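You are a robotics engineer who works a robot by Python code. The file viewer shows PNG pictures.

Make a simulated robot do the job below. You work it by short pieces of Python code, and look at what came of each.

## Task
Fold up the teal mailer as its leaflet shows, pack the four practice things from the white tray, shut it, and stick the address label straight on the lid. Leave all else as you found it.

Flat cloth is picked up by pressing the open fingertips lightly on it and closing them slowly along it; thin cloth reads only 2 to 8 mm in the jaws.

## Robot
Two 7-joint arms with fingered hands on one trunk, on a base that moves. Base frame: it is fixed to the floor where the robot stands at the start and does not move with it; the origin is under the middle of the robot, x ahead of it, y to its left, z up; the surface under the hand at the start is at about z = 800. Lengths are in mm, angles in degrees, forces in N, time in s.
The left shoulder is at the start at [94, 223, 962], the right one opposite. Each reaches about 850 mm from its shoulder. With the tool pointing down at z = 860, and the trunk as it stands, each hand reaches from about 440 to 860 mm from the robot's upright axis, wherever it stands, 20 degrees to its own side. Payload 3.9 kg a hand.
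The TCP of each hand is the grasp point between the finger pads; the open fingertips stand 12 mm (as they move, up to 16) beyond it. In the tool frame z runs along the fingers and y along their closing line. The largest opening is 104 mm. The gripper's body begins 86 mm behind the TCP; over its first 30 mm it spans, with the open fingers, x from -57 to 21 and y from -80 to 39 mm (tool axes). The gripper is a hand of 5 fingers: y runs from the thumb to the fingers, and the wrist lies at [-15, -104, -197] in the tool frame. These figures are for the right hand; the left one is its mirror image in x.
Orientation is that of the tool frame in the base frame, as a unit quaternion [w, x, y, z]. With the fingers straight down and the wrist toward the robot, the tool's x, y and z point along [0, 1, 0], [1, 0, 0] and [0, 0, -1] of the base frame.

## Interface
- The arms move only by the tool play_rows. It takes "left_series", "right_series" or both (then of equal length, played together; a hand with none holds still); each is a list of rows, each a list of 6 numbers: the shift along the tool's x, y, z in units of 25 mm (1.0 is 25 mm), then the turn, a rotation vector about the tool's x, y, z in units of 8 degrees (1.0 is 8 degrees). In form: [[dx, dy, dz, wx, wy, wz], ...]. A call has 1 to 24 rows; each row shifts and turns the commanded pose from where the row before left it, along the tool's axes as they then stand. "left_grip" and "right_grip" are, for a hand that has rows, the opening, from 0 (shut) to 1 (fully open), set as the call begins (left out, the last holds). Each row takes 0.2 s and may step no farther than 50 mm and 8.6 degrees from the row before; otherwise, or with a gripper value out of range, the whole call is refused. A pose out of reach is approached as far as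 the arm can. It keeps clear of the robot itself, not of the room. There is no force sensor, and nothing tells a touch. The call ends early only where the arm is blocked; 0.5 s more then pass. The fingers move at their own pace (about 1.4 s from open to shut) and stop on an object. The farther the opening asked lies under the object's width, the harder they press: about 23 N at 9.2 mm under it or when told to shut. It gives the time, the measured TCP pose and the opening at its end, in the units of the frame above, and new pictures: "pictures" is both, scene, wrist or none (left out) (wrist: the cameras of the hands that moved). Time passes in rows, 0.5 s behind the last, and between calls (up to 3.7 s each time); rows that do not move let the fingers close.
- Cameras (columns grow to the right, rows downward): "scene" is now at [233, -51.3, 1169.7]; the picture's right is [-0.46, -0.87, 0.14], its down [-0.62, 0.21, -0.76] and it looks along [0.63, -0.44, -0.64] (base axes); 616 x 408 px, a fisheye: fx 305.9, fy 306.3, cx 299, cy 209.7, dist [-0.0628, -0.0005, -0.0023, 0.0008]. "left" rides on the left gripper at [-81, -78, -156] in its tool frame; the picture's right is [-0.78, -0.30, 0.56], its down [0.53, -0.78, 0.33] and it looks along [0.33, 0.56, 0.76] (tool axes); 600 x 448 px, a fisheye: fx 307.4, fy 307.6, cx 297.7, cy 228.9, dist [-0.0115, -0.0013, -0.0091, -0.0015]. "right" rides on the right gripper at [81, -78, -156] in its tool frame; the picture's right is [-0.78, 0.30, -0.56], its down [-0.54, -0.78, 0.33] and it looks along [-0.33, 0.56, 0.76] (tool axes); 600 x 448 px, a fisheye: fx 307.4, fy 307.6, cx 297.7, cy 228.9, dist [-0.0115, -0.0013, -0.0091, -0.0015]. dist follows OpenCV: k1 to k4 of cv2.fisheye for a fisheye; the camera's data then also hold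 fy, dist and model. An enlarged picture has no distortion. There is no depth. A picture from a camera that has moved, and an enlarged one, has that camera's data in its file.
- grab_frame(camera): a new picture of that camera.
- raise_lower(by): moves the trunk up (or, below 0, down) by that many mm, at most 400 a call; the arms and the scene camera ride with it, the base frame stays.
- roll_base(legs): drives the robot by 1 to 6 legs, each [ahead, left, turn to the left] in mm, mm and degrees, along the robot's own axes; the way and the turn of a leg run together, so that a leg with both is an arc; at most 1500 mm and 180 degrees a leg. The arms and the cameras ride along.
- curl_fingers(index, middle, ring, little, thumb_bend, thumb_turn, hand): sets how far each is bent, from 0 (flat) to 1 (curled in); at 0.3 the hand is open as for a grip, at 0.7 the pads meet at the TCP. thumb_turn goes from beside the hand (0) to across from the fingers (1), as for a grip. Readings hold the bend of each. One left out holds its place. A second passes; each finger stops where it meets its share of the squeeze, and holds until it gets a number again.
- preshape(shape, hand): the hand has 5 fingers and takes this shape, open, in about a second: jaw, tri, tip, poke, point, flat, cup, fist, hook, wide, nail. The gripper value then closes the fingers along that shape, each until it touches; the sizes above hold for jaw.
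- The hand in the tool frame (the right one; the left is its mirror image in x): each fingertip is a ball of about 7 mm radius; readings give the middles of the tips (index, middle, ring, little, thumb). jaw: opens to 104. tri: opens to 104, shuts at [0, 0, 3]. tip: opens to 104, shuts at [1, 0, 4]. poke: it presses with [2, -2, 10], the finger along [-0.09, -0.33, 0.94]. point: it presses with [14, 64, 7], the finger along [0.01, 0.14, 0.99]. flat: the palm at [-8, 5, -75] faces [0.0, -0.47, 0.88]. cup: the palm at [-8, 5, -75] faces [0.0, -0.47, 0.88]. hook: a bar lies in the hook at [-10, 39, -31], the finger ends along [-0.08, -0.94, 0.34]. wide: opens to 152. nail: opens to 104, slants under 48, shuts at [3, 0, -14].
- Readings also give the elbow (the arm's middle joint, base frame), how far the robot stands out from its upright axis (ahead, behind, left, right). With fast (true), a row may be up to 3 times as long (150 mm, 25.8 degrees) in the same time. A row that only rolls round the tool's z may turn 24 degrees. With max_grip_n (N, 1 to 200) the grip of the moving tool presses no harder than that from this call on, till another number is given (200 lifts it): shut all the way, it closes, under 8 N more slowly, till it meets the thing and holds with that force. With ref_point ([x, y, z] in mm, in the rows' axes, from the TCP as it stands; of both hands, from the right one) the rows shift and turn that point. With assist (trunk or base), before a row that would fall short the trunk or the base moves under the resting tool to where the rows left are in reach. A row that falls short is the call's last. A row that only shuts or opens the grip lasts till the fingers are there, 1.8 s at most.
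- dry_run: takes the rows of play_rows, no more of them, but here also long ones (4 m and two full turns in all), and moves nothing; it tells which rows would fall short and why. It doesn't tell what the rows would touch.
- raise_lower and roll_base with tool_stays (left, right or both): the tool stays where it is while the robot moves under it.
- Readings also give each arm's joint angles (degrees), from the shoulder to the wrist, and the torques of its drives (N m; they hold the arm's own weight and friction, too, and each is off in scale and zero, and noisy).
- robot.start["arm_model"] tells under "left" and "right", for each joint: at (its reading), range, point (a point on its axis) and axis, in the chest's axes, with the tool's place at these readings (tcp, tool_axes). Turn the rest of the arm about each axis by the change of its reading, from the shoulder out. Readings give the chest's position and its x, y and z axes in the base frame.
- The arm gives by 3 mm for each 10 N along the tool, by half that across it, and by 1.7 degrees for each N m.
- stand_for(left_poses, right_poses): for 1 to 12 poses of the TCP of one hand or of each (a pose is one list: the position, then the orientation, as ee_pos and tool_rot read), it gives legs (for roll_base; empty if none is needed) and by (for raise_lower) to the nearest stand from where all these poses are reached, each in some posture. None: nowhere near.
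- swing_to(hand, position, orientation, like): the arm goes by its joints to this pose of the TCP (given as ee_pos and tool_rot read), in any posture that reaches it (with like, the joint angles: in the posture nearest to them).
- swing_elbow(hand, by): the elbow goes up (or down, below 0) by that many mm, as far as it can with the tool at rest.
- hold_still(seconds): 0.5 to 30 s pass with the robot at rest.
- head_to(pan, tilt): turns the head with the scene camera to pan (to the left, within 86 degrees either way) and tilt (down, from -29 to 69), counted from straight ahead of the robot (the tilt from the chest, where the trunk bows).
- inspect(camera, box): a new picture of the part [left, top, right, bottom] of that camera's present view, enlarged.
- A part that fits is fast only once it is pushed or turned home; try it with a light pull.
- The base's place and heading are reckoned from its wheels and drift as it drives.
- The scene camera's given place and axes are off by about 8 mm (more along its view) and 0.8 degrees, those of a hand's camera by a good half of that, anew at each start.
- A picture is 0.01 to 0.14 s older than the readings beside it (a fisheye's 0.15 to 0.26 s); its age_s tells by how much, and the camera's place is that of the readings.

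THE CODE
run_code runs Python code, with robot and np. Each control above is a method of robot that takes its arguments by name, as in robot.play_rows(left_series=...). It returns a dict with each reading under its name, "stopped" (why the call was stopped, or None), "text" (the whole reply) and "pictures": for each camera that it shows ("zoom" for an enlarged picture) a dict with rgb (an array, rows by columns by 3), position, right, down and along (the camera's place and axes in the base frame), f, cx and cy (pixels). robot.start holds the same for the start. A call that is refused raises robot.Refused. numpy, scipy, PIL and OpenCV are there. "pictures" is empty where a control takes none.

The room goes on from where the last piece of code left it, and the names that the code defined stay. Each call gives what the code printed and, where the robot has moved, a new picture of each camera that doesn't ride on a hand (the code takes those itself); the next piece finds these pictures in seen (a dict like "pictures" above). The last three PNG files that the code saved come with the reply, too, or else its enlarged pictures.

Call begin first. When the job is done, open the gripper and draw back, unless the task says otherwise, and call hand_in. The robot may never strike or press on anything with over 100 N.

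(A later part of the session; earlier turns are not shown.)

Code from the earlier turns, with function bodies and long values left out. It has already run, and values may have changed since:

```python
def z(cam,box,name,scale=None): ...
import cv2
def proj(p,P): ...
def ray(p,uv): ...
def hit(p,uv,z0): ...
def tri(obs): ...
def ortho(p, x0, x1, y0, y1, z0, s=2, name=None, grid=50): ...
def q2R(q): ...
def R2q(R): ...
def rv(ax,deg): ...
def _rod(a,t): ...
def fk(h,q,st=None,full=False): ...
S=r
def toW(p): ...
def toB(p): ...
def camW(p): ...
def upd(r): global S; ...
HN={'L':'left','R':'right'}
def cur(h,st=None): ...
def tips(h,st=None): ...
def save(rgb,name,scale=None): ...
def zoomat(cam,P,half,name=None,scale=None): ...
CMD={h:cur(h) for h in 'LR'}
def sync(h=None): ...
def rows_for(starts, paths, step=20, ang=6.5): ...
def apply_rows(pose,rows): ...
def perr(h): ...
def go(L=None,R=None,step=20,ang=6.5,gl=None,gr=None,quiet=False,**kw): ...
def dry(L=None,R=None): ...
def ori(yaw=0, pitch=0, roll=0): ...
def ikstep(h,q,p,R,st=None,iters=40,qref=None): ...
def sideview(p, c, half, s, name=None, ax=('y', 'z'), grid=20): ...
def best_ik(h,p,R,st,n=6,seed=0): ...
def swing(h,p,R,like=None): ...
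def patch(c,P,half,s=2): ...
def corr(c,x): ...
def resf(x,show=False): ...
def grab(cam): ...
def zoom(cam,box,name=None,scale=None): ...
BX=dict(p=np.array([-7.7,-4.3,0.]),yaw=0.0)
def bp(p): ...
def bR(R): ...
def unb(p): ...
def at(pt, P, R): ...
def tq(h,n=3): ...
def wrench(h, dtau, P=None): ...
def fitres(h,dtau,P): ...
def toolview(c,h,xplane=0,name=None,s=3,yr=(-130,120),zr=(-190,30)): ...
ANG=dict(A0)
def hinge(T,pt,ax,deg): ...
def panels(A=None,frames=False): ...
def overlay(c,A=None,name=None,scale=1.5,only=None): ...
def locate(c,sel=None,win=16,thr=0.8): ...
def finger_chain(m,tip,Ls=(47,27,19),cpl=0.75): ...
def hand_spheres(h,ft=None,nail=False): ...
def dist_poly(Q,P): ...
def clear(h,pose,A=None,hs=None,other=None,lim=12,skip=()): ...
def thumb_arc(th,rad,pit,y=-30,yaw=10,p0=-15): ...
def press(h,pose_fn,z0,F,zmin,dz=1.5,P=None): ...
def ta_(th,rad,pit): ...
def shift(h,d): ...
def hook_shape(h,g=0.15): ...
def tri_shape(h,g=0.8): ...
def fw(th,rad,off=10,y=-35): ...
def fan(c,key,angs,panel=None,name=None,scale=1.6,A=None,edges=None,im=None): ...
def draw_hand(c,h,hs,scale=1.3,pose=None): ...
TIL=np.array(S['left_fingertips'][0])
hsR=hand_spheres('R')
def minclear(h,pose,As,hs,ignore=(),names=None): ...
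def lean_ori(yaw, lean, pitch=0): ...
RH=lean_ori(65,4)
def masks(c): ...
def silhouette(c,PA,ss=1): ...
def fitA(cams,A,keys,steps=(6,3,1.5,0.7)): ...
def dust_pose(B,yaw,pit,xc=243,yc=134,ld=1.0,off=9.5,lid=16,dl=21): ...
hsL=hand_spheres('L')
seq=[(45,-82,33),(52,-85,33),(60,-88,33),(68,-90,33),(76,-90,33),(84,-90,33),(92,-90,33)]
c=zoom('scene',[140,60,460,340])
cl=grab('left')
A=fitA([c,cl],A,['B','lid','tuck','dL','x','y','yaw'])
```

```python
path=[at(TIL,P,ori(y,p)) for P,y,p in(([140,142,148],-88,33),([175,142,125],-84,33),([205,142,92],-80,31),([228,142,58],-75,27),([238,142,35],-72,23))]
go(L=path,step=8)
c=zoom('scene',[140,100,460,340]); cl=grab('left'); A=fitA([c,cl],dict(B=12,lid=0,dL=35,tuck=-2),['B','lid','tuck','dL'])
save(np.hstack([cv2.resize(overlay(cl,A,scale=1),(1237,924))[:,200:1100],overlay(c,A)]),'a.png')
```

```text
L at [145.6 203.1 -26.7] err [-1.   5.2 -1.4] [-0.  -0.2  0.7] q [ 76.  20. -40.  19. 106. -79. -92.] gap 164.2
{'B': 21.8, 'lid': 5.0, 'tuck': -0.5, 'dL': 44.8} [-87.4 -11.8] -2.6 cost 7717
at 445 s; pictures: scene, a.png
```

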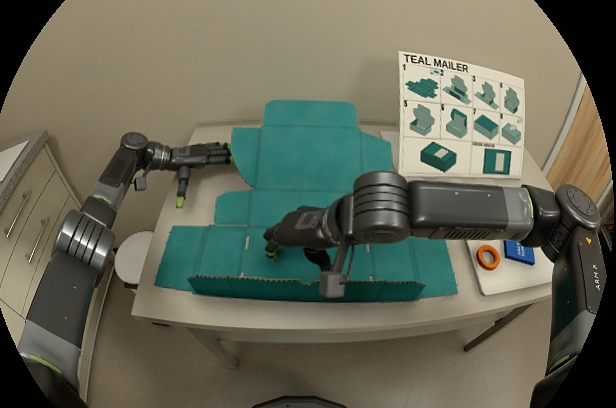

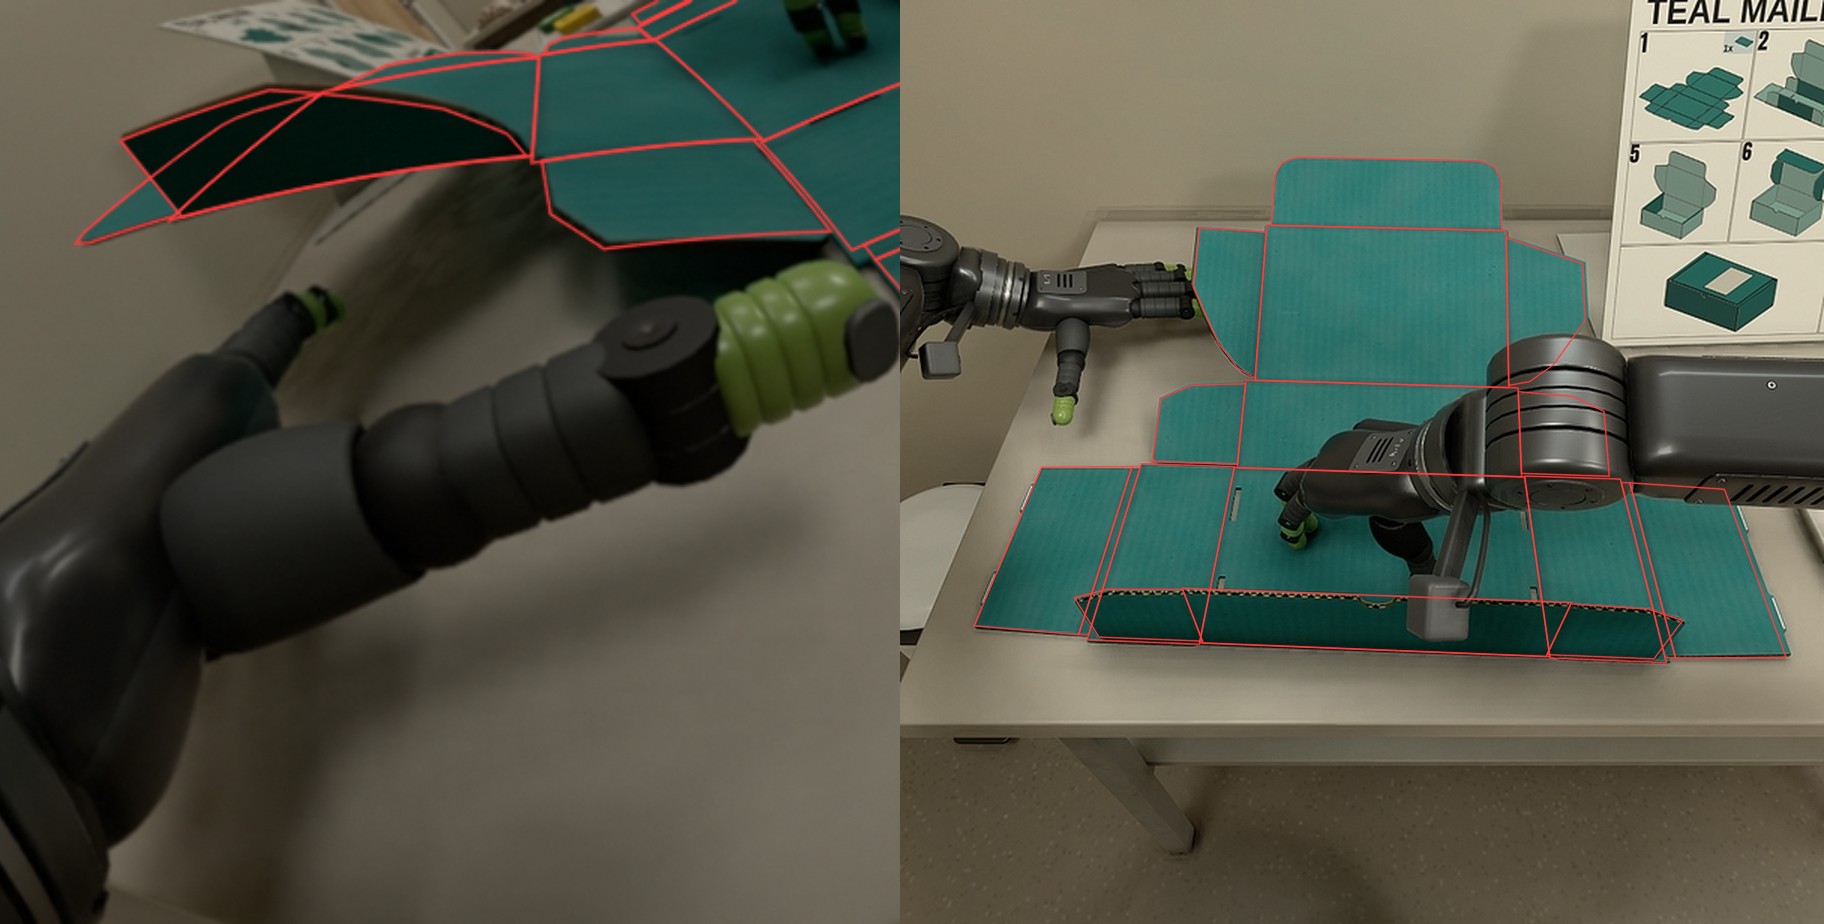

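```python
ANG.update(dL=45,lid=5,B=22)
hsL=hand_spheres('L')
def lid_pose(B,yaw,pit,xc=192,yc=85,lid=14,off=9.5):
    A=dict(B=B,lid=lid); T=panels(A,True)['lid']
    return at(TIL,(T@[xc,yc,1.5-off,1])[:3],ori(yaw,pit)),A
seq=[(26,-76,26),(34,-80,30),(42,-84,33),(50,-88,33),(60,-90,33),(70,-92,33),(80,-92,33),(88,-92,33),(95,-92,33)]
pre=[at(TIL,[200,135,24],ori(-74,23)),at(TIL,[195,85,24],ori(-74,23))]
print(clear('L',pre[1],None,hsL,lim=10))
for s in seq:
    po,A=lid_pose(*s); print(s,unb(po[0]+po[1]@TIL),clear('L',po,A,hsL,(hsR,CMD['R']),lim=8),minclear('R',CMD['R'],[A],hsR,ignore=('base','F')))
print(dry(L=pre+[lid_pose(*s)[0] for s in seq]).split('\n')[0])
```

```text
[(-4, 'index2', 'dL'), (-4, 'index2', 'lid'), (-2, 'index1', 'dL'), (2, 'index1', 'lid'), (3, 'index3', 'lid'), (8, 'index3', 'dL')]
(26, -76, 26) [181.8  85.   51.9] [(-10, 'index1', 'dL'), (-10, 'index2', 'dL'), (-9, 'index3', 'lid'), (-5, 'index2', 'lid'), (3, 'index3', 'dL'), (5, 'middle2', 'dL'), (5, 'middle2', 'lid'), (7, 'middle1', 'dL'), (7, 'middle1', 'lid')] (49.5, 'index2', 'SL')
(34, -80, 30) [173.7  85.   66. ] [(-9, 'index2', 'dL'), (-8, 'index3', 'lid'), (-7, 'index2', 'lid'), (-6, 'index1', 'dL'), (2, 'index3', 'dL'), (7, 'index1', 'lid')] (49.5, 'index2', 'SL')
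(42, -84, 33) [163.8  85.   78.8] [(-9, 'index2', 'lid'), (-8, 'index2', 'dL'), (-8, 'index3', 'lid'), (-1, 'index1', 'dL'), (1, 'index3', 'dL'), (7, 'index1', 'lid')] (49.5, 'index2', 'SL')
(50, -88, 33) [152.2  85.   90.1] [(-7, 'index2', 'lid'), (-6, 'index2', 'dL'), (-6, 'index3', 'lid'), (1, 'index3', 'dL'), (2, 'index1', 'dL'), (7, 'index1', 'lid')] (49.5, 'index2', 'SL')
(60, -90, 33) [135.7  85.  101.9] [(-4, 'index2', 'lid'), (-4, 'index3', 'lid'), (-3, 'index2', 'dL'), (2, 'index3', 'dL'), (5, 'index1', 'dL'), (7, 'index1', 'lid')] (49.5, 'index2', 'SL')
(70, -92, 33) [117.3  85.  110.5] [(-2, 'index2', 'lid'), (-2, 'index3', 'lid'), (-1, 'index2', 'dL'), (3, 'index3', 'dL')] (49.5, 'index2', 'SL')
(80, -92, 33) [ 97.8  85.  115.9] [(-2, 'index3', 'lid'), (0, 'index2', 'lid'), (1, 'index2', 'dL'), (4, 'index3', 'dL')] (44.6, 'little1', 'B')
(88, -92, 33) [ 81.7  85.  117.7] [(-2, 'index3', 'lid'), (2, 'index2', 'lid'), (3, 'index2', 'dL'), (6, 'index3', 'dL')] (35.1, 'little1', 'lid')
(95, -92, 33) [ 67.5  85.  117.4] [(-1, 'index3', 'lid'), (3, 'index2', 'lid'), (5, 'index2', 'dL'), (7, 'index3', 'dL')] (22.9, 'little1', 'lid')
every row is in reach
at 445 s; pictures: scene
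```

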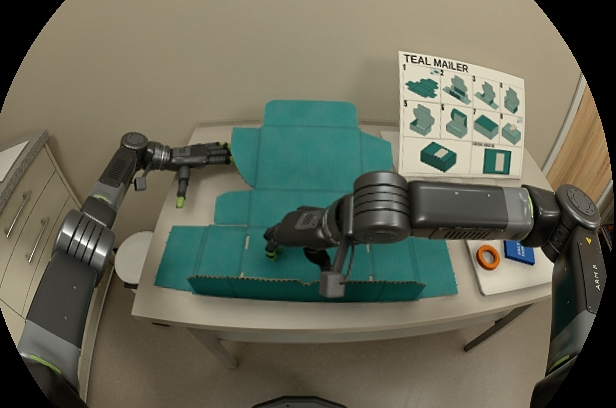

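```python
go(L=pre,step=8); tl0=tq('L',1)
for s in seq:
    po,A=lid_pose(*s); go(L=po,step=8,quiet=True); print(s,unb(tips('L')[0]),S['left_fingertips'][0])
c=zoom('scene',[140,20,460,340]); cl=grab('left'); A=fitA([c,cl],A,['B','lid','tuck','dL','x','y','yaw'])
save(np.hstack([cv2.resize(overlay(cl,A,scale=1),(1237,924))[:,200:1100],overlay(c,A)]),'a.png')
```

```text
L at [101.6 148.2 -38. ] err [-2.2  4.9 -1.7] [-0.3 -0.2  0.8] q [ 64.  28. -44.  51. 107. -69. -77.] gap 164.3
(26, -76, 26) [176.4  88.8  50.3] [-14.2, 96.0, -25.6]
(34, -80, 30) [168.4  90.   63.8] [-14.2, 96.0, -25.6]
(42, -84, 33) [159.   88.8  78.5] [-14.2, 96.0, -25.6]
(50, -88, 33) [149.3  89.1  86.1] [-13.0, 96.0, -23.8]
(60, -90, 33) [133.2  89.2  98.4] [-13.0, 96.0, -23.8]
(70, -92, 33) [113.9  88.9 108.9] [-13.1, 96.5, -25.5]
(80, -92, 33) [ 94.6  90.  115.5] [-13.1, 96.5, -25.5]
(88, -92, 33) [ 77.5  89.7 115.9] [-13.1, 96.5, -25.5]
(95, -92, 33) [ 65.5  88.2 114.9] [-11.8, 96.7, -25.4]
{'B': 99.5, 'lid': 0.8, 'tuck': 8.3, 'dL': 43.5} [-86.6 -11.8] -2.46 cost 7363
at 459 s; pictures: scene, a.png
```

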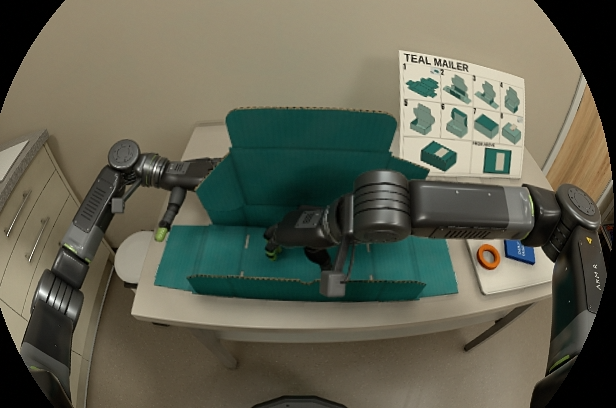

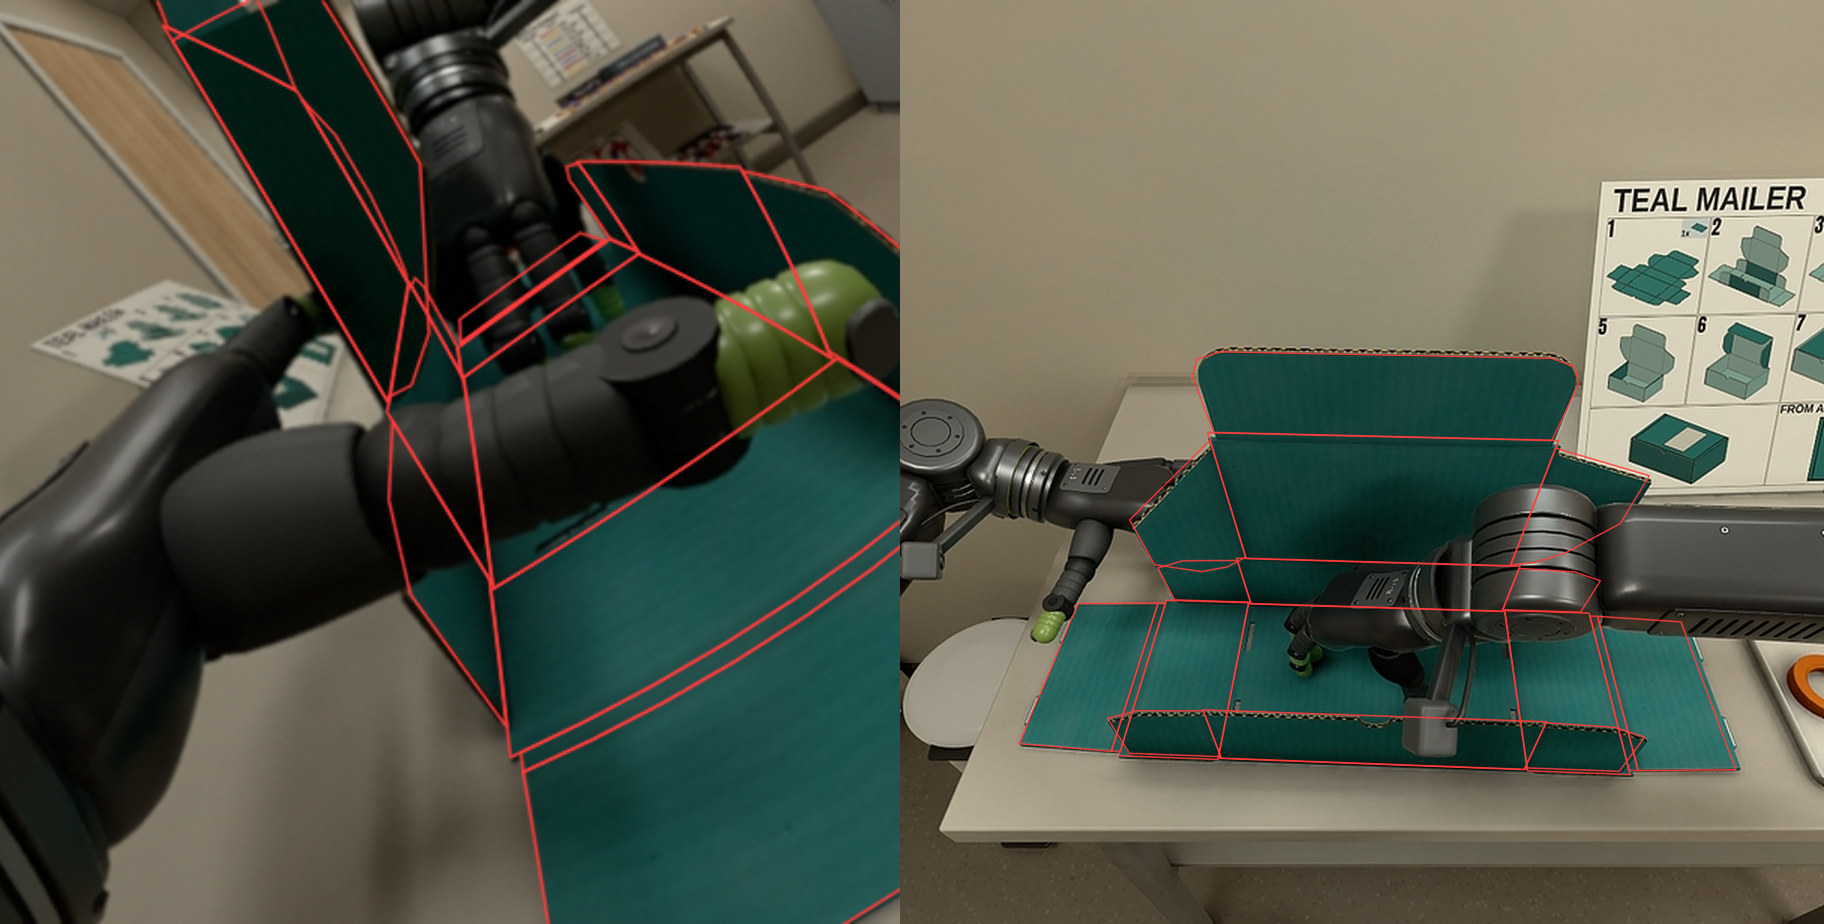

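```python
go(L=[lid_pose(B,-90,33,lid=5)[0] for B in (88,78,68,58,50)],step=8)
c=zoom('scene',[140,20,460,340]); cl=grab('left'); A=fitA([c,cl],dict(B=60,lid=5),['B','lid','tuck','dL'])
save(np.hstack([cv2.resize(overlay(cl,A,scale=1),(1237,924))[:,200:1100],overlay(c,A)]),'a.png')
PA=[panels(dict(B=B,lid=16)) for B in (100,115,135)]; res=[]
for yaw in (20,35,50,65):
    for x in (-15,0,15):
        for y in (-215,-225,-235):
            po=at([0,0,3],[x,y,10],ori(yaw)); m=minclear('R',po,PA,hsR,ignore=('base','SR','TR','IR')); res.append((m,yaw,x,y))
res.sort(key=lambda t:-t[0][0]); print(*res[:14],sep='\n')
```

```text
L at [ 84.1 137.   10.8] err [-3.   4.2 -2.2] [ 0.  -0.2  0.6] q [ 71.  22. -42.  36. 116. -88. -91.] gap 164.6
{'B': 54.0, 'lid': 3.5, 'tuck': -10.5, 'dL': 42.8} [-86.6 -11.8] -2.46 cost 7593
((10.2, 'index2', 'eBR'), 20, -15, -235)
((9.9, 'index2', 'eBR'), 20, 0, -235)
((9.8, 'index2', 'eBR'), 20, 15, -235)
((5.0, 'middle2', 'eBR'), 65, -15, -235)
((4.3, 'index2', 'eBR'), 35, -15, -235)
((1.3, 'middle1', 'eBR'), 65, -15, -225)
((0.6, 'index2', 'eBR'), 20, -15, -225)
((0.1, 'index2', 'eBR'), 20, 0, -225)
((-0.2, 'index2', 'eBR'), 20, 15, -225)
((-0.6, 'middle2', 'eBR'), 35, -15, -225)
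((-1.1, 'middle2', 'eBR'), 50, -15, -235)
((-1.3, 'index1', 'eBR'), 35, 15, -235)
((-1.4, 'index2', 'eBR'), 35, 0, -235)
((-2.2, 'middle1', 'eBR'), 65, -15, -215)
at 463 s; pictures: scene, a.png
```

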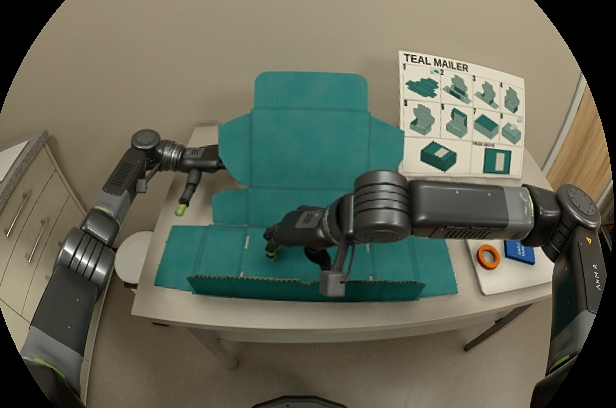

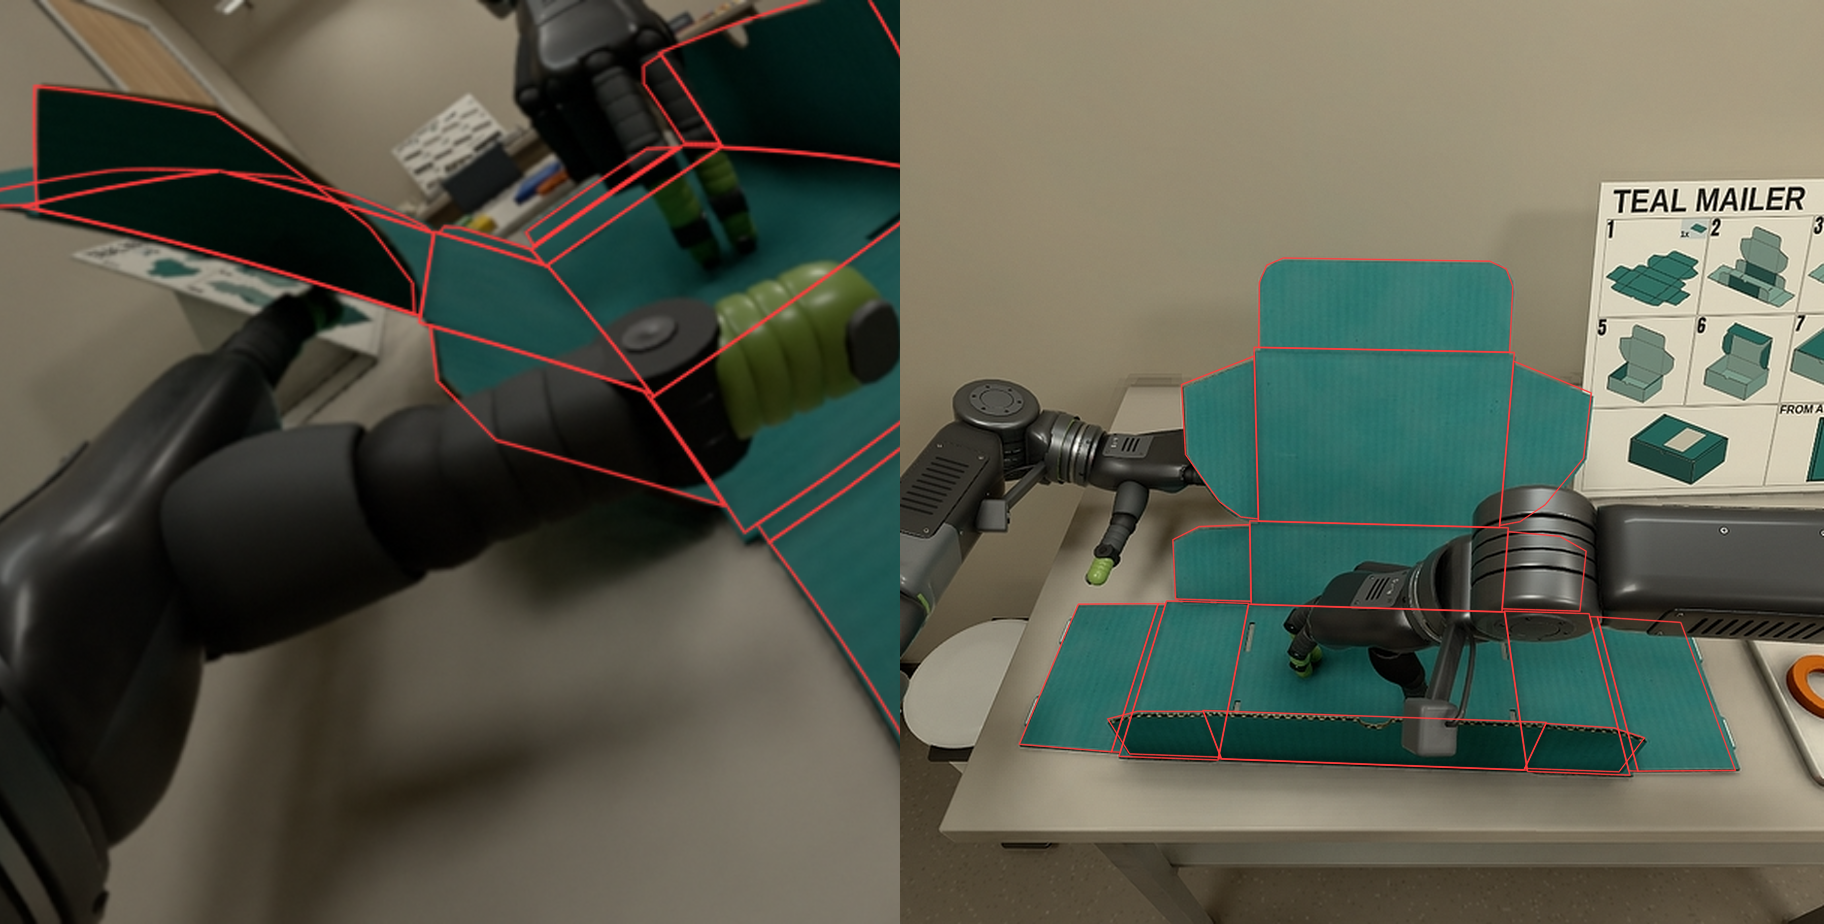

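```python
ANG.update(B=55,lid=3,dL=43)
go(R=[at([0,0,3],[-14,10,100],RH),at([0,0,3],[-5,-238,100],ori(45)),at([0,0,3],[-5,-238,40],ori(20))])
zr,tr0=press('R',lambda z_:at([0,0,3],[-5,-238,z_],ori(20)),16,24,-8,dz=2.5)
c=zoom('scene',[140,20,460,340]); A=fitA([c],{},['B','lid','x','y','yaw'])
kw=dict(xc=228,yc=62)
seq=[(50,3),(60,4),(70,8),(80,11),(90,14),(100,15),(110,16),(120,16),(131,16)]
for B,l in seq[::2]:
    po,A=lid_pose(B,-92,33,lid=l,**kw); print(B,unb(po[0]+po[1]@TIL),clear('L',po,A,hsL,(hsR,CMD['R']),lim=8),minclear('R',CMD['R'],[A],hsR,ignore=('base','SR','TR','IR')))
print(dry(L=[lid_pose(B,-92,33,lid=l,**kw)[0] for B,l in seq]).split('\n')[0])
```

```text
R at [-100.4 -252.8   44.2] err [ 1.4 -3.4  1.2] [-0.  -0.  -0.1] q [ 93.  76. -90. 132.  59. -59.  47.] gap 83.8
R pressed at -6.5 F [ 0.2 -1.2 25.1] tips [[42.1, -212.6, 10.6], [46.1, -230.1, 11.3], [-48.3, -254.5, 10.1]]
{'B': 61.7, 'lid': -10.6} [-87.4 -12.9] -2.46 cost 6026
50 [178.7  62.  113.8] [(-10, 'index1', 'lid'), (-10, 'index2', 'lid'), (-9, 'index1', 'dL'), (-7, 'index3', 'lid'), (-4, 'index2', 'dL')] (32.9, 'index2', 'eBR')
70 [128.3  62.  144.2] [(-3, 'index2', 'lid'), (-3, 'index3', 'lid'), (-2, 'index1', 'lid'), (-1, 'index1', 'dL'), (0, 'index2', 'dL')] (32.1, 'index2', 'eBR')
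90 [ 68.9  62.  152.7] [(-2, 'index3', 'lid'), (2, 'index2', 'lid'), (6, 'index1', 'dL'), (6, 'index1', 'lid'), (7, 'index2', 'dL')] (30.6, 'index2', 'eBR')
110 [ 15.5  62.  139.6] [(-1, 'index3', 'lid'), (6, 'index2', 'lid')] (19.7, 'index1', 'eBR')
131 [-29.9  62.  108.4] [(0, 'index3', 'lid')] (11.8, 'index1', 'eBR')
every row is in reach
at 476 s; pictures: scene, 705_zoom.png
```

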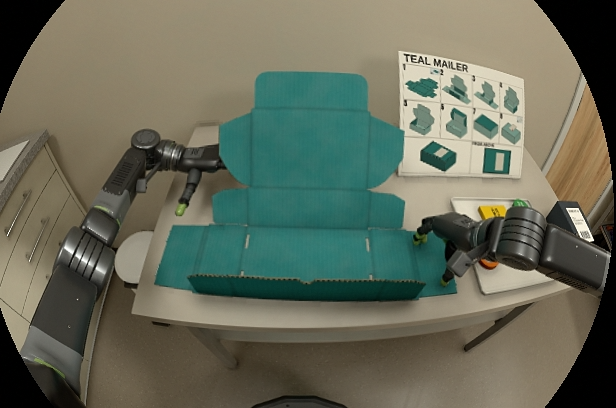

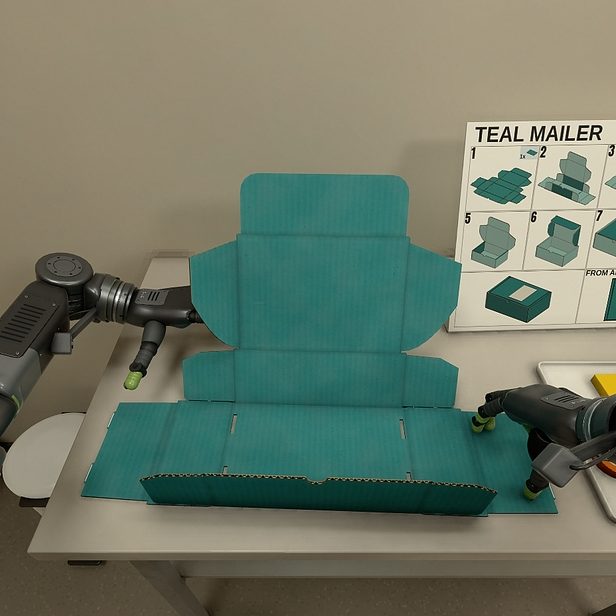

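```python
go(L=[lid_pose(50,-90,33,lid=0,off=20)[0],lid_pose(50,-92,33,lid=0,off=22,**kw)[0]],step=8)
for B,l in seq[:7]:
    po,A=lid_pose(B,-92,33,lid=l,**kw); go(L=po,step=8,quiet=True)
c=zoom('scene',[140,20,460,340]); cl=grab('left'); cr=grab('right'); A=fitA([c,cl,cr],A,['B','lid','tuck','dL','x','y','yaw'])
save(np.hstack([cv2.resize(overlay(cr,A,scale=1),(1237,924))[:,100:1000],overlay(c,A)]),'a.png')
```

```text
L at [102.  124.9  14.4] err [-20.3  18.2 -15.6] [-0.2 -0.2  2.1] q [  82.   11.  -44.    6.  114.  -94. -104.] gap 164.6
{'B': 124.2, 'lid': 5.4, 'tuck': -3.6, 'dL': 42.1} [-87.  -13.7] -2.32 cost 18388
at 487 s; pictures: scene, a.png
```

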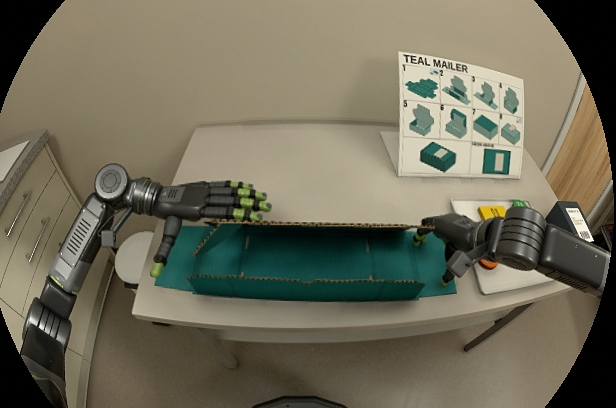

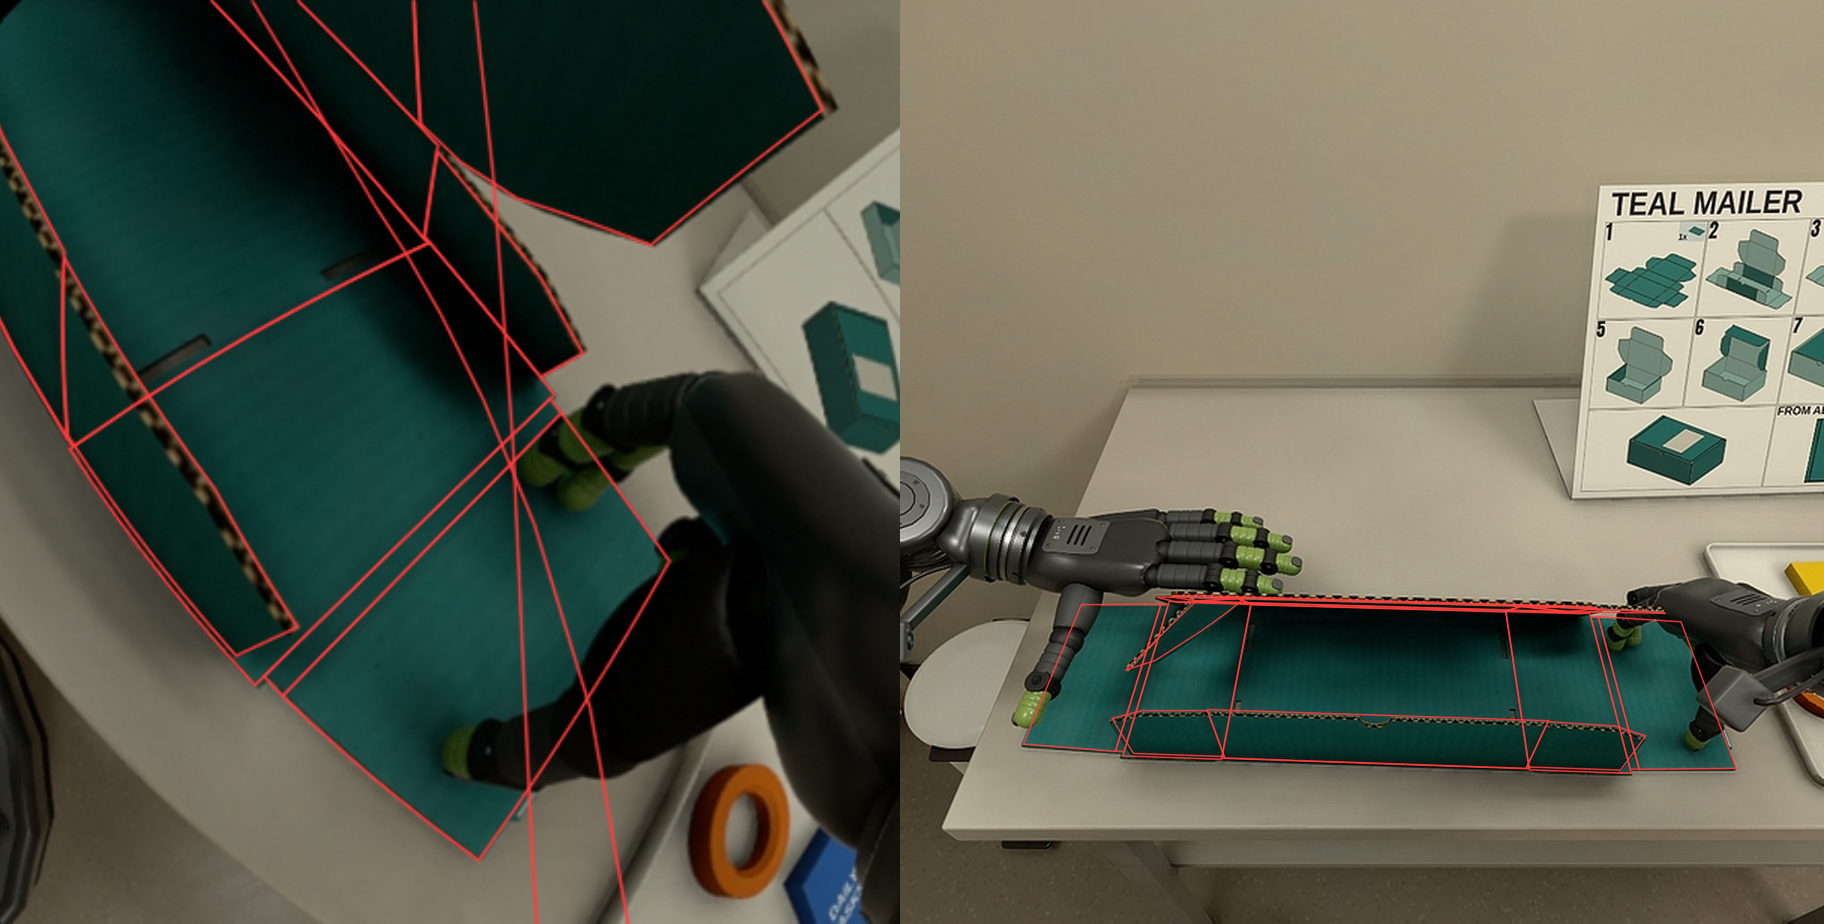

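```python
print(perr('L'),unb(tips('L')[0]),S['left_fingertips'][0]); print(S['text'][:300])
_go=go
def go(L=None,R=None,step=20,ang=6.5,gl=None,gr=None,quiet=False,tol=9,**kw):
    paths={}
    for h,v in(('L',L),('R',R)):
        if v is not None: paths[h]=[v] if isinstance(v,tuple) else list(v)
    rows,end=rows_for({h:CMD[h] for h in paths},paths,step,ang)
    n=len(next(iter(rows.values())))
    for i in range(0,n,24):
        args={HN[h]+'_series':rows[h][i:i+24] for h in rows}
        if i==0:
            if gl is not None: args['left_grip']=float(gl)
            if gr is not None: args['right_grip']=float(gr)
        r=upd(robot.play_rows(**args,**kw))
        for h in rows: CMD[h]=apply_rows(CMD[h],rows[h][i:i+24])
        head=r['text'].split('time:')[0].strip(); tail=[l for l in r['text'].split('\n') if 'short' in l or 'block' in l]
        bad=bool(r.get('stopped')) or bool(tail)
        if bad:
            print('TROUBLE',head,tail,[(h,perr(h)) for h in rows]); sync(list(rows)); raise RuntimeError('move ended early')
    for h in rows:
        e,a=perr(h)
        if not quiet or np.linalg.norm(e)>tol: print(h,'at',cur(h)[0],'err',e,a,'q',np.array(S[HN[h]+'_joint angles']).round(0),'gap',S[HN[h]+'_finger_gap'])
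    return True
sync('L')
save(overlay(cl,A,scale=2),'a.png')
```

```text
(array([-18.2,  15.3, -17.1]), array([-0.1, -0.1,  1.9])) [ -2.1  77.4 123.7] [-11.7, 96.2, -25.9]
time: 486.7
left_ee_pos: [752.7, 187.2, 849.5]
left_tool_rot: [0.279, 0.938, -0.199, -0.058]
left_finger_gap: 166.0
left_shape: fingers
left_bend: [0.0, 0.0, 0.0, 0.01, 0.07, 0.01]
left_fingertips: [[-11.7, 96.2, -25.9], [10.5, 105.3, -18.6], [32.8, 96.7, -23.8], [54.1, 74.5, -36.2], [-108.6, -43.0,
at 487 s; pictures: a.png
```

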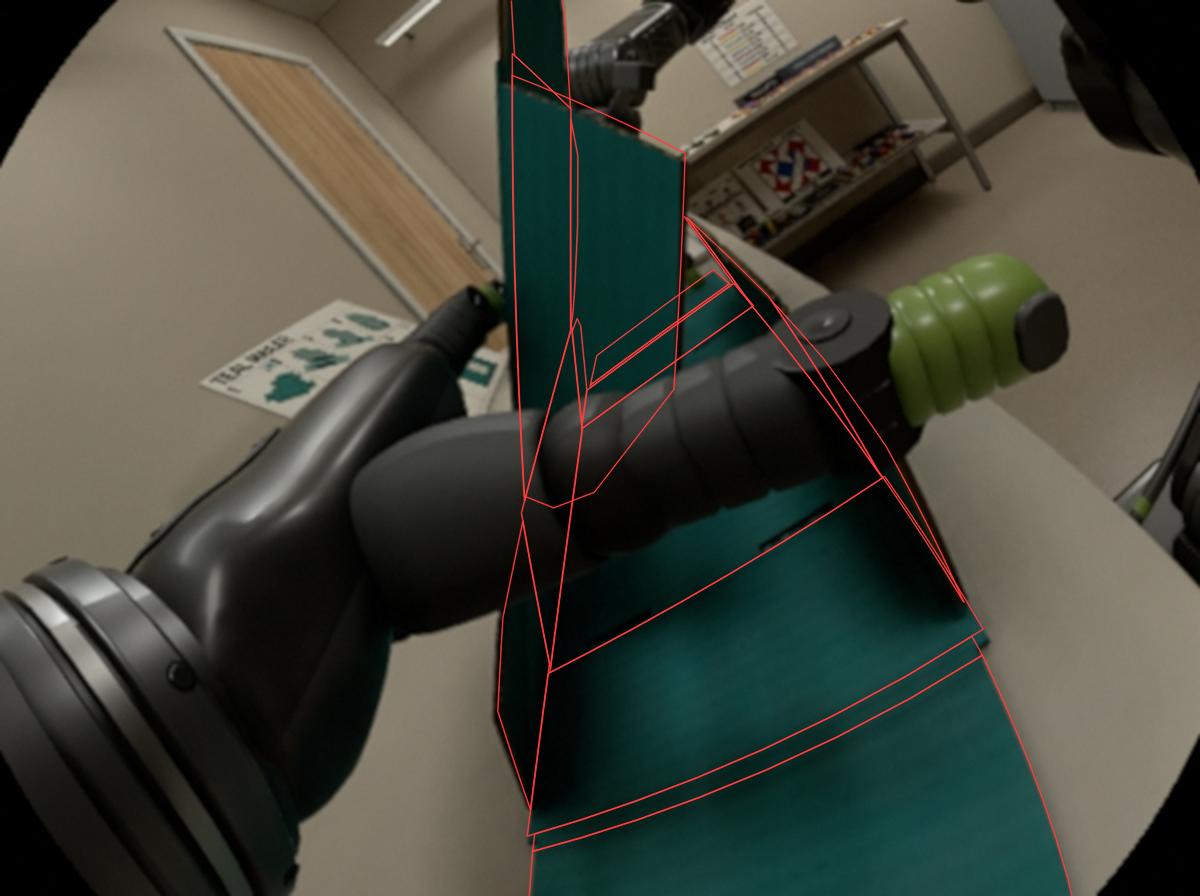

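```python
def bk(phi,rad=146,y=75,yaw=-91,pit=33):
    return at(TIL,[77+rad*np.cos(np.radians(phi)),y,1.5+rad*np.sin(np.radians(phi))],ori(yaw,pit))
go(L=[bk(126),bk(130)],step=6); upd(robot.hold_still(seconds=1))
cl=grab('left'); cr=grab('right'); c=zoom('scene',[140,20,460,340]); A=fitA([c,cl,cr],dict(B=130,lid=7),['B','lid','tuck'])
go(L=[bk(p) for p in (120,110,100,90,80,74)],step=8)
cl=grab('left'); cr=grab('right'); c=zoom('scene',[140,20,460,340]); A=fitA([c,cl,cr],dict(B=88,lid=3),['B','lid','tuck','dL','dR','F'])
save(np.hstack([overlay(cl,A,scale=1.5),overlay(cr,A,scale=1.5)]),'a.png'); overlay(c,A,'b.png')
```

```text
L at [-83.9 127.   39.4] err [ 1.9 -1.1 -0.9] [-0.2 -0.   0. ] q [ 44.  45. -33.  97. 119. -72. -67.] gap 166.1
{'B': 130.0, 'lid': 7.0, 'tuck': 7.5} [-87.  -13.7] -2.32 cost 16535
L at [ 47.8 118.6  68. ] err [-0.4 -4.  -0.8] [ 0.1 -0.2 -0.1] q [ 66.  28. -37.  59. 115. -86. -76.] gap 165.0
{'B': 97.1, 'lid': 0.2, 'tuck': 6.1, 'dL': 44.0, 'dR': -7.6, 'F': 91.5} [-87.  -13.7] -2.32 cost 18013
at 494 s; pictures: scene, a.png, b.png
```

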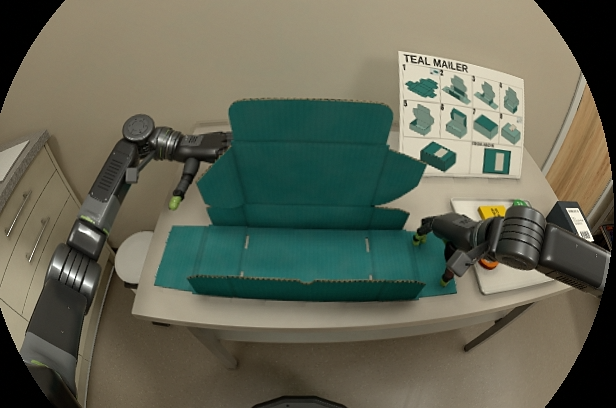

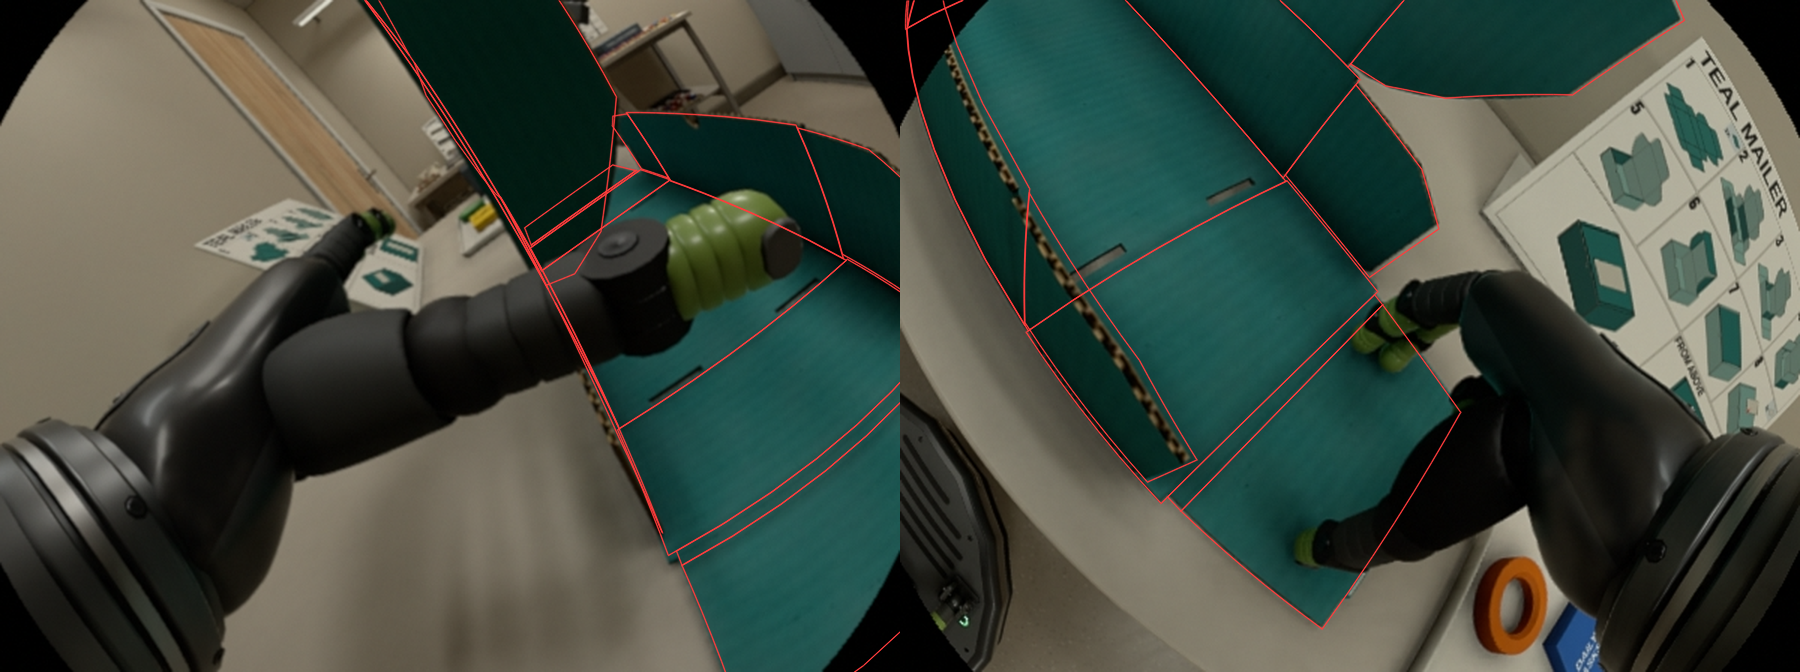

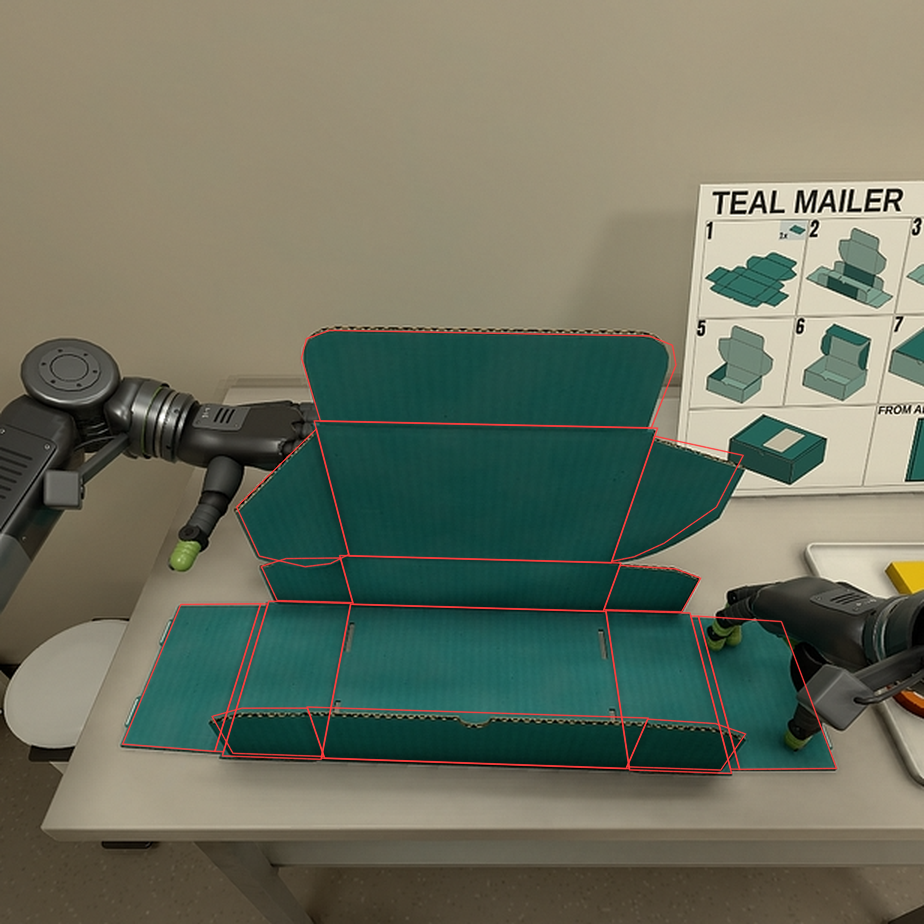

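```python
ANG.update(B=96,lid=2,dL=44,F=90)
go(L=[at(TIL,[115,200,150],ori(-88,33)),at(TIL,[20,260,190],ori(-50,20)),at(TIL,[-40,200,200],ori(-15,10))],R=[shift('R',[0,0,20]),at([0,0,3],[-10,-238,110],ori(35)),at([0,0,3],[-14,-120,115],RH)])
upd(robot.preshape(shape='point',hand='left')); upd(robot.hold_still(seconds=1.5)); upd(robot.curl_fingers(index=0.0,hand='left')); upd(robot.hold_still(seconds=0.8))
print(S['left_fingertips']); TIL=np.array(S['left_fingertips'][0]); hsL=hand_spheres('L')
for P in([-14,-120,115],[-20,-10,115],[-14,-10,60],[-14,-10,10]): print(P,minclear('R',at([0,0,3],P,RH),[{}],hsR,ignore=('base',)))
def flap_pose(B,lid,dL,yaw,pit,xc=226,yc=166,off=9):
    A=dict(B=B,lid=lid,dL=dL); T=panels(A,True)['dL']
    return at(TIL,(T@[xc,yc,1.5+off,1])[:3],ori(yaw,pit)),A
seq=[(96,2,44,10,15),(85,-3,32,10,12),(72,-8,18,5,8),(66,-10,0,0,5),(64,-11,-15,-5,3),(64,-11,-27,-10,0)]
HR=at([0,0,3],[-14,-10,10],RH)
for s in seq:
    po,A=flap_pose(*s); print(s,unb(po[0]+po[1]@TIL),clear('L',po,A,hsL,(hsR,HR),lim=12))
print(dry(L=[flap_pose(*s)[0] for s in seq]).split('\n')[0])
```

```text
TROUBLE  ['left hand out of reach, approached as far as the arm can: row 22 (row 22: joint 4 at its end (1 is at the shoulder); short by 14.0 mm and 4.0 degrees)'] [('L', (array([37.8, 31.8, -9.1]), array([ -1.8,  -3. , -12.5]))), ('R', (array([  1.3, -30.7,  -1.4]), array([ 0.6,  0.7, -7.6])))]
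Traceback (most recent call last):
  File "code68", line 3, in <module>
    go(L=[at(TIL,[115,200,150],ori(-88,33)),at(TIL,[20,260,190],ori(-50,20)),at(TIL,[-40,200,200],ori(-15,10))],R=[shift('R',[0,0,20]),at([0,0,3],[-10,-238,110],ori(35)),at([0,0,3],[-14,-120,115],RH)])
    ~~^^^^^^^^^^^^^^^^^^^^^^^^^^^^^^^^^^^^^^^^^^^^^^^^^^^^^^^^^^^^^^^^^^^^^^^^^^^^^^^^^^^^^^^^^^^^^^^^^^^^^^^^^^^^^^^^^^^^^^^^^^^^^^^^^^^^^^^^^^^^^^^^^^^^^^^^^^^^^^^^^^^^^^^^^^^^^^^^^^^^^^^^^^^^^^^^^^^
  File "code66", line 20, in go
    print('TROUBLE',head,tail,[(h,perr(h)) for h in rows]); sync(list(rows)); raise RuntimeError('move ended early')
                                                                              ^^^^^^^^^^^^^^^^^^^^^^^^^^^^^^^^^^^^^^
RuntimeError: move ended early
at 499 s; pictures: scene
```

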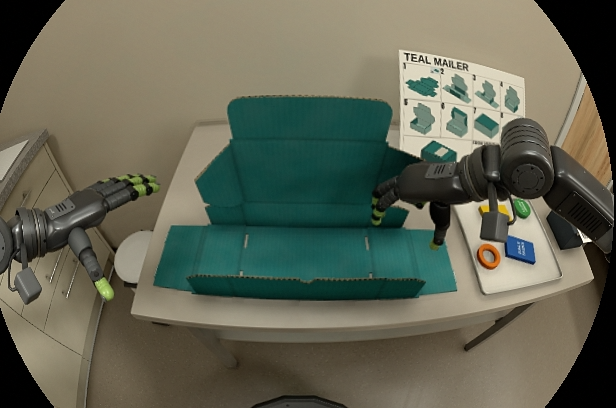

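```python
print(unb(cur('L')[0]),unb(cur('R')[0]))
go(R=shift('R',[0,-30,60]),quiet=True)
upd(robot.roll_base(legs=[[-90,0,0]])); sync(); print(toW(S['chest position']))
upd(robot.preshape(shape='point',hand='left')); upd(robot.hold_still(seconds=2)); upd(robot.curl_fingers(index=0.0,hand='left')); upd(robot.hold_still(seconds=0.8))
print(S['left_fingertips']); TIL=np.array(S['left_fingertips'][0]); hsL=hand_spheres('L')
c=zoom('scene',[150,40,450,320]); A=fitA([c,grab('left'),grab('right')],{},['x','y','yaw','B','lid','dL']); overlay(c,A,'a.png')
for P in([-14,-120,115],[-20,-10,115],[-14,-10,60],[-14,-10,10]): print(P,minclear('R',at([0,0,3],P,RH),[{}],hsR,ignore=('base',)))
def flap_pose(B,lid,dL,yaw,pit,xc=226,yc=166,off=9):
    A=dict(B=B,lid=lid,dL=dL); T=panels(A,True)['dL']
    return at(TIL,(T@[xc,yc,1.5+off,1])[:3],ori(yaw,pit)),A
seq=[(96,2,44,10,15),(85,-3,32,10,12),(72,-8,18,5,8),(66,-10,0,0,5),(64,-11,-15,-5,3),(64,-11,-27,-10,0)]
HR=at([0,0,3],[-14,-10,10],RH)
for s in seq:
    po,A=flap_pose(*s); print(s,unb(po[0]+po[1]@TIL),clear('L',po,A,hsL,(hsR,HR),lim=12))
print(dry(L=[at(TIL,[-30,130,160],ori(5,10))]+[flap_pose(*s)[0] for s in seq]).split('\n')[0])
```

```text
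[-87.7 267.3 149.8] [ -11.6 -150.6  116.6]
[-607.     2.7  273.1]
[[-11.7, 95.8, -23.2], [10.0, -7.4, -57.9], [24.6, -9.0, -62.4], [38.0, -9.5, -67.3], [-18.6, 29.9, -26.7]]
{'B': 96.8, 'lid': 2.1, 'dL': 41.7} [-85.5 -12.9] -1.42 cost 6699
[-14, -120, 115] (11.5, 'little1', 'dR')
[-20, -10, 115] (17.5, 'little1', 'lid')
[-14, -10, 60] (19.2, 'little1', 'lid')
[-14, -10, 10] (19.4, 'thumb1', 'F')
(96, 2, 44, 10, 15) [ 14.1 144.  143.1] [(0, 'index3', 'dL'), (8, 'index2', 'dL')]
(85, -3, 32, 10, 12) [ 56.7 152.7 154.7] [(0, 'index3', 'dL'), (12, 'index2', 'dL')]
(72, -8, 18, 5, 8) [108.8 160.5 150.9] [(0, 'index3', 'dL')]
(66, -10, 0, 0, 5) [140.7 166.  136.8] [(0, 'index3', 'dL')]
(64, -11, -15, -5, 3) [158.3 166.4 125. ] [(0, 'index3', 'dL')]
(64, -11, -27, -10, 0) [167.6 164.  118. ] [(0, 'index3', 'dL')]
left hand would fall short: row 1, 2, 3, 4, 5, 6, 7 (row 1: joint 4 at its end (1 is at the shoulder); short by 145.0 mm and 33.0 degrees; another posture of the arm reaches the last pose; with assist the robot looks for a place from which the rows are in reach)
at 507 s; pictures: scene, a.png
```

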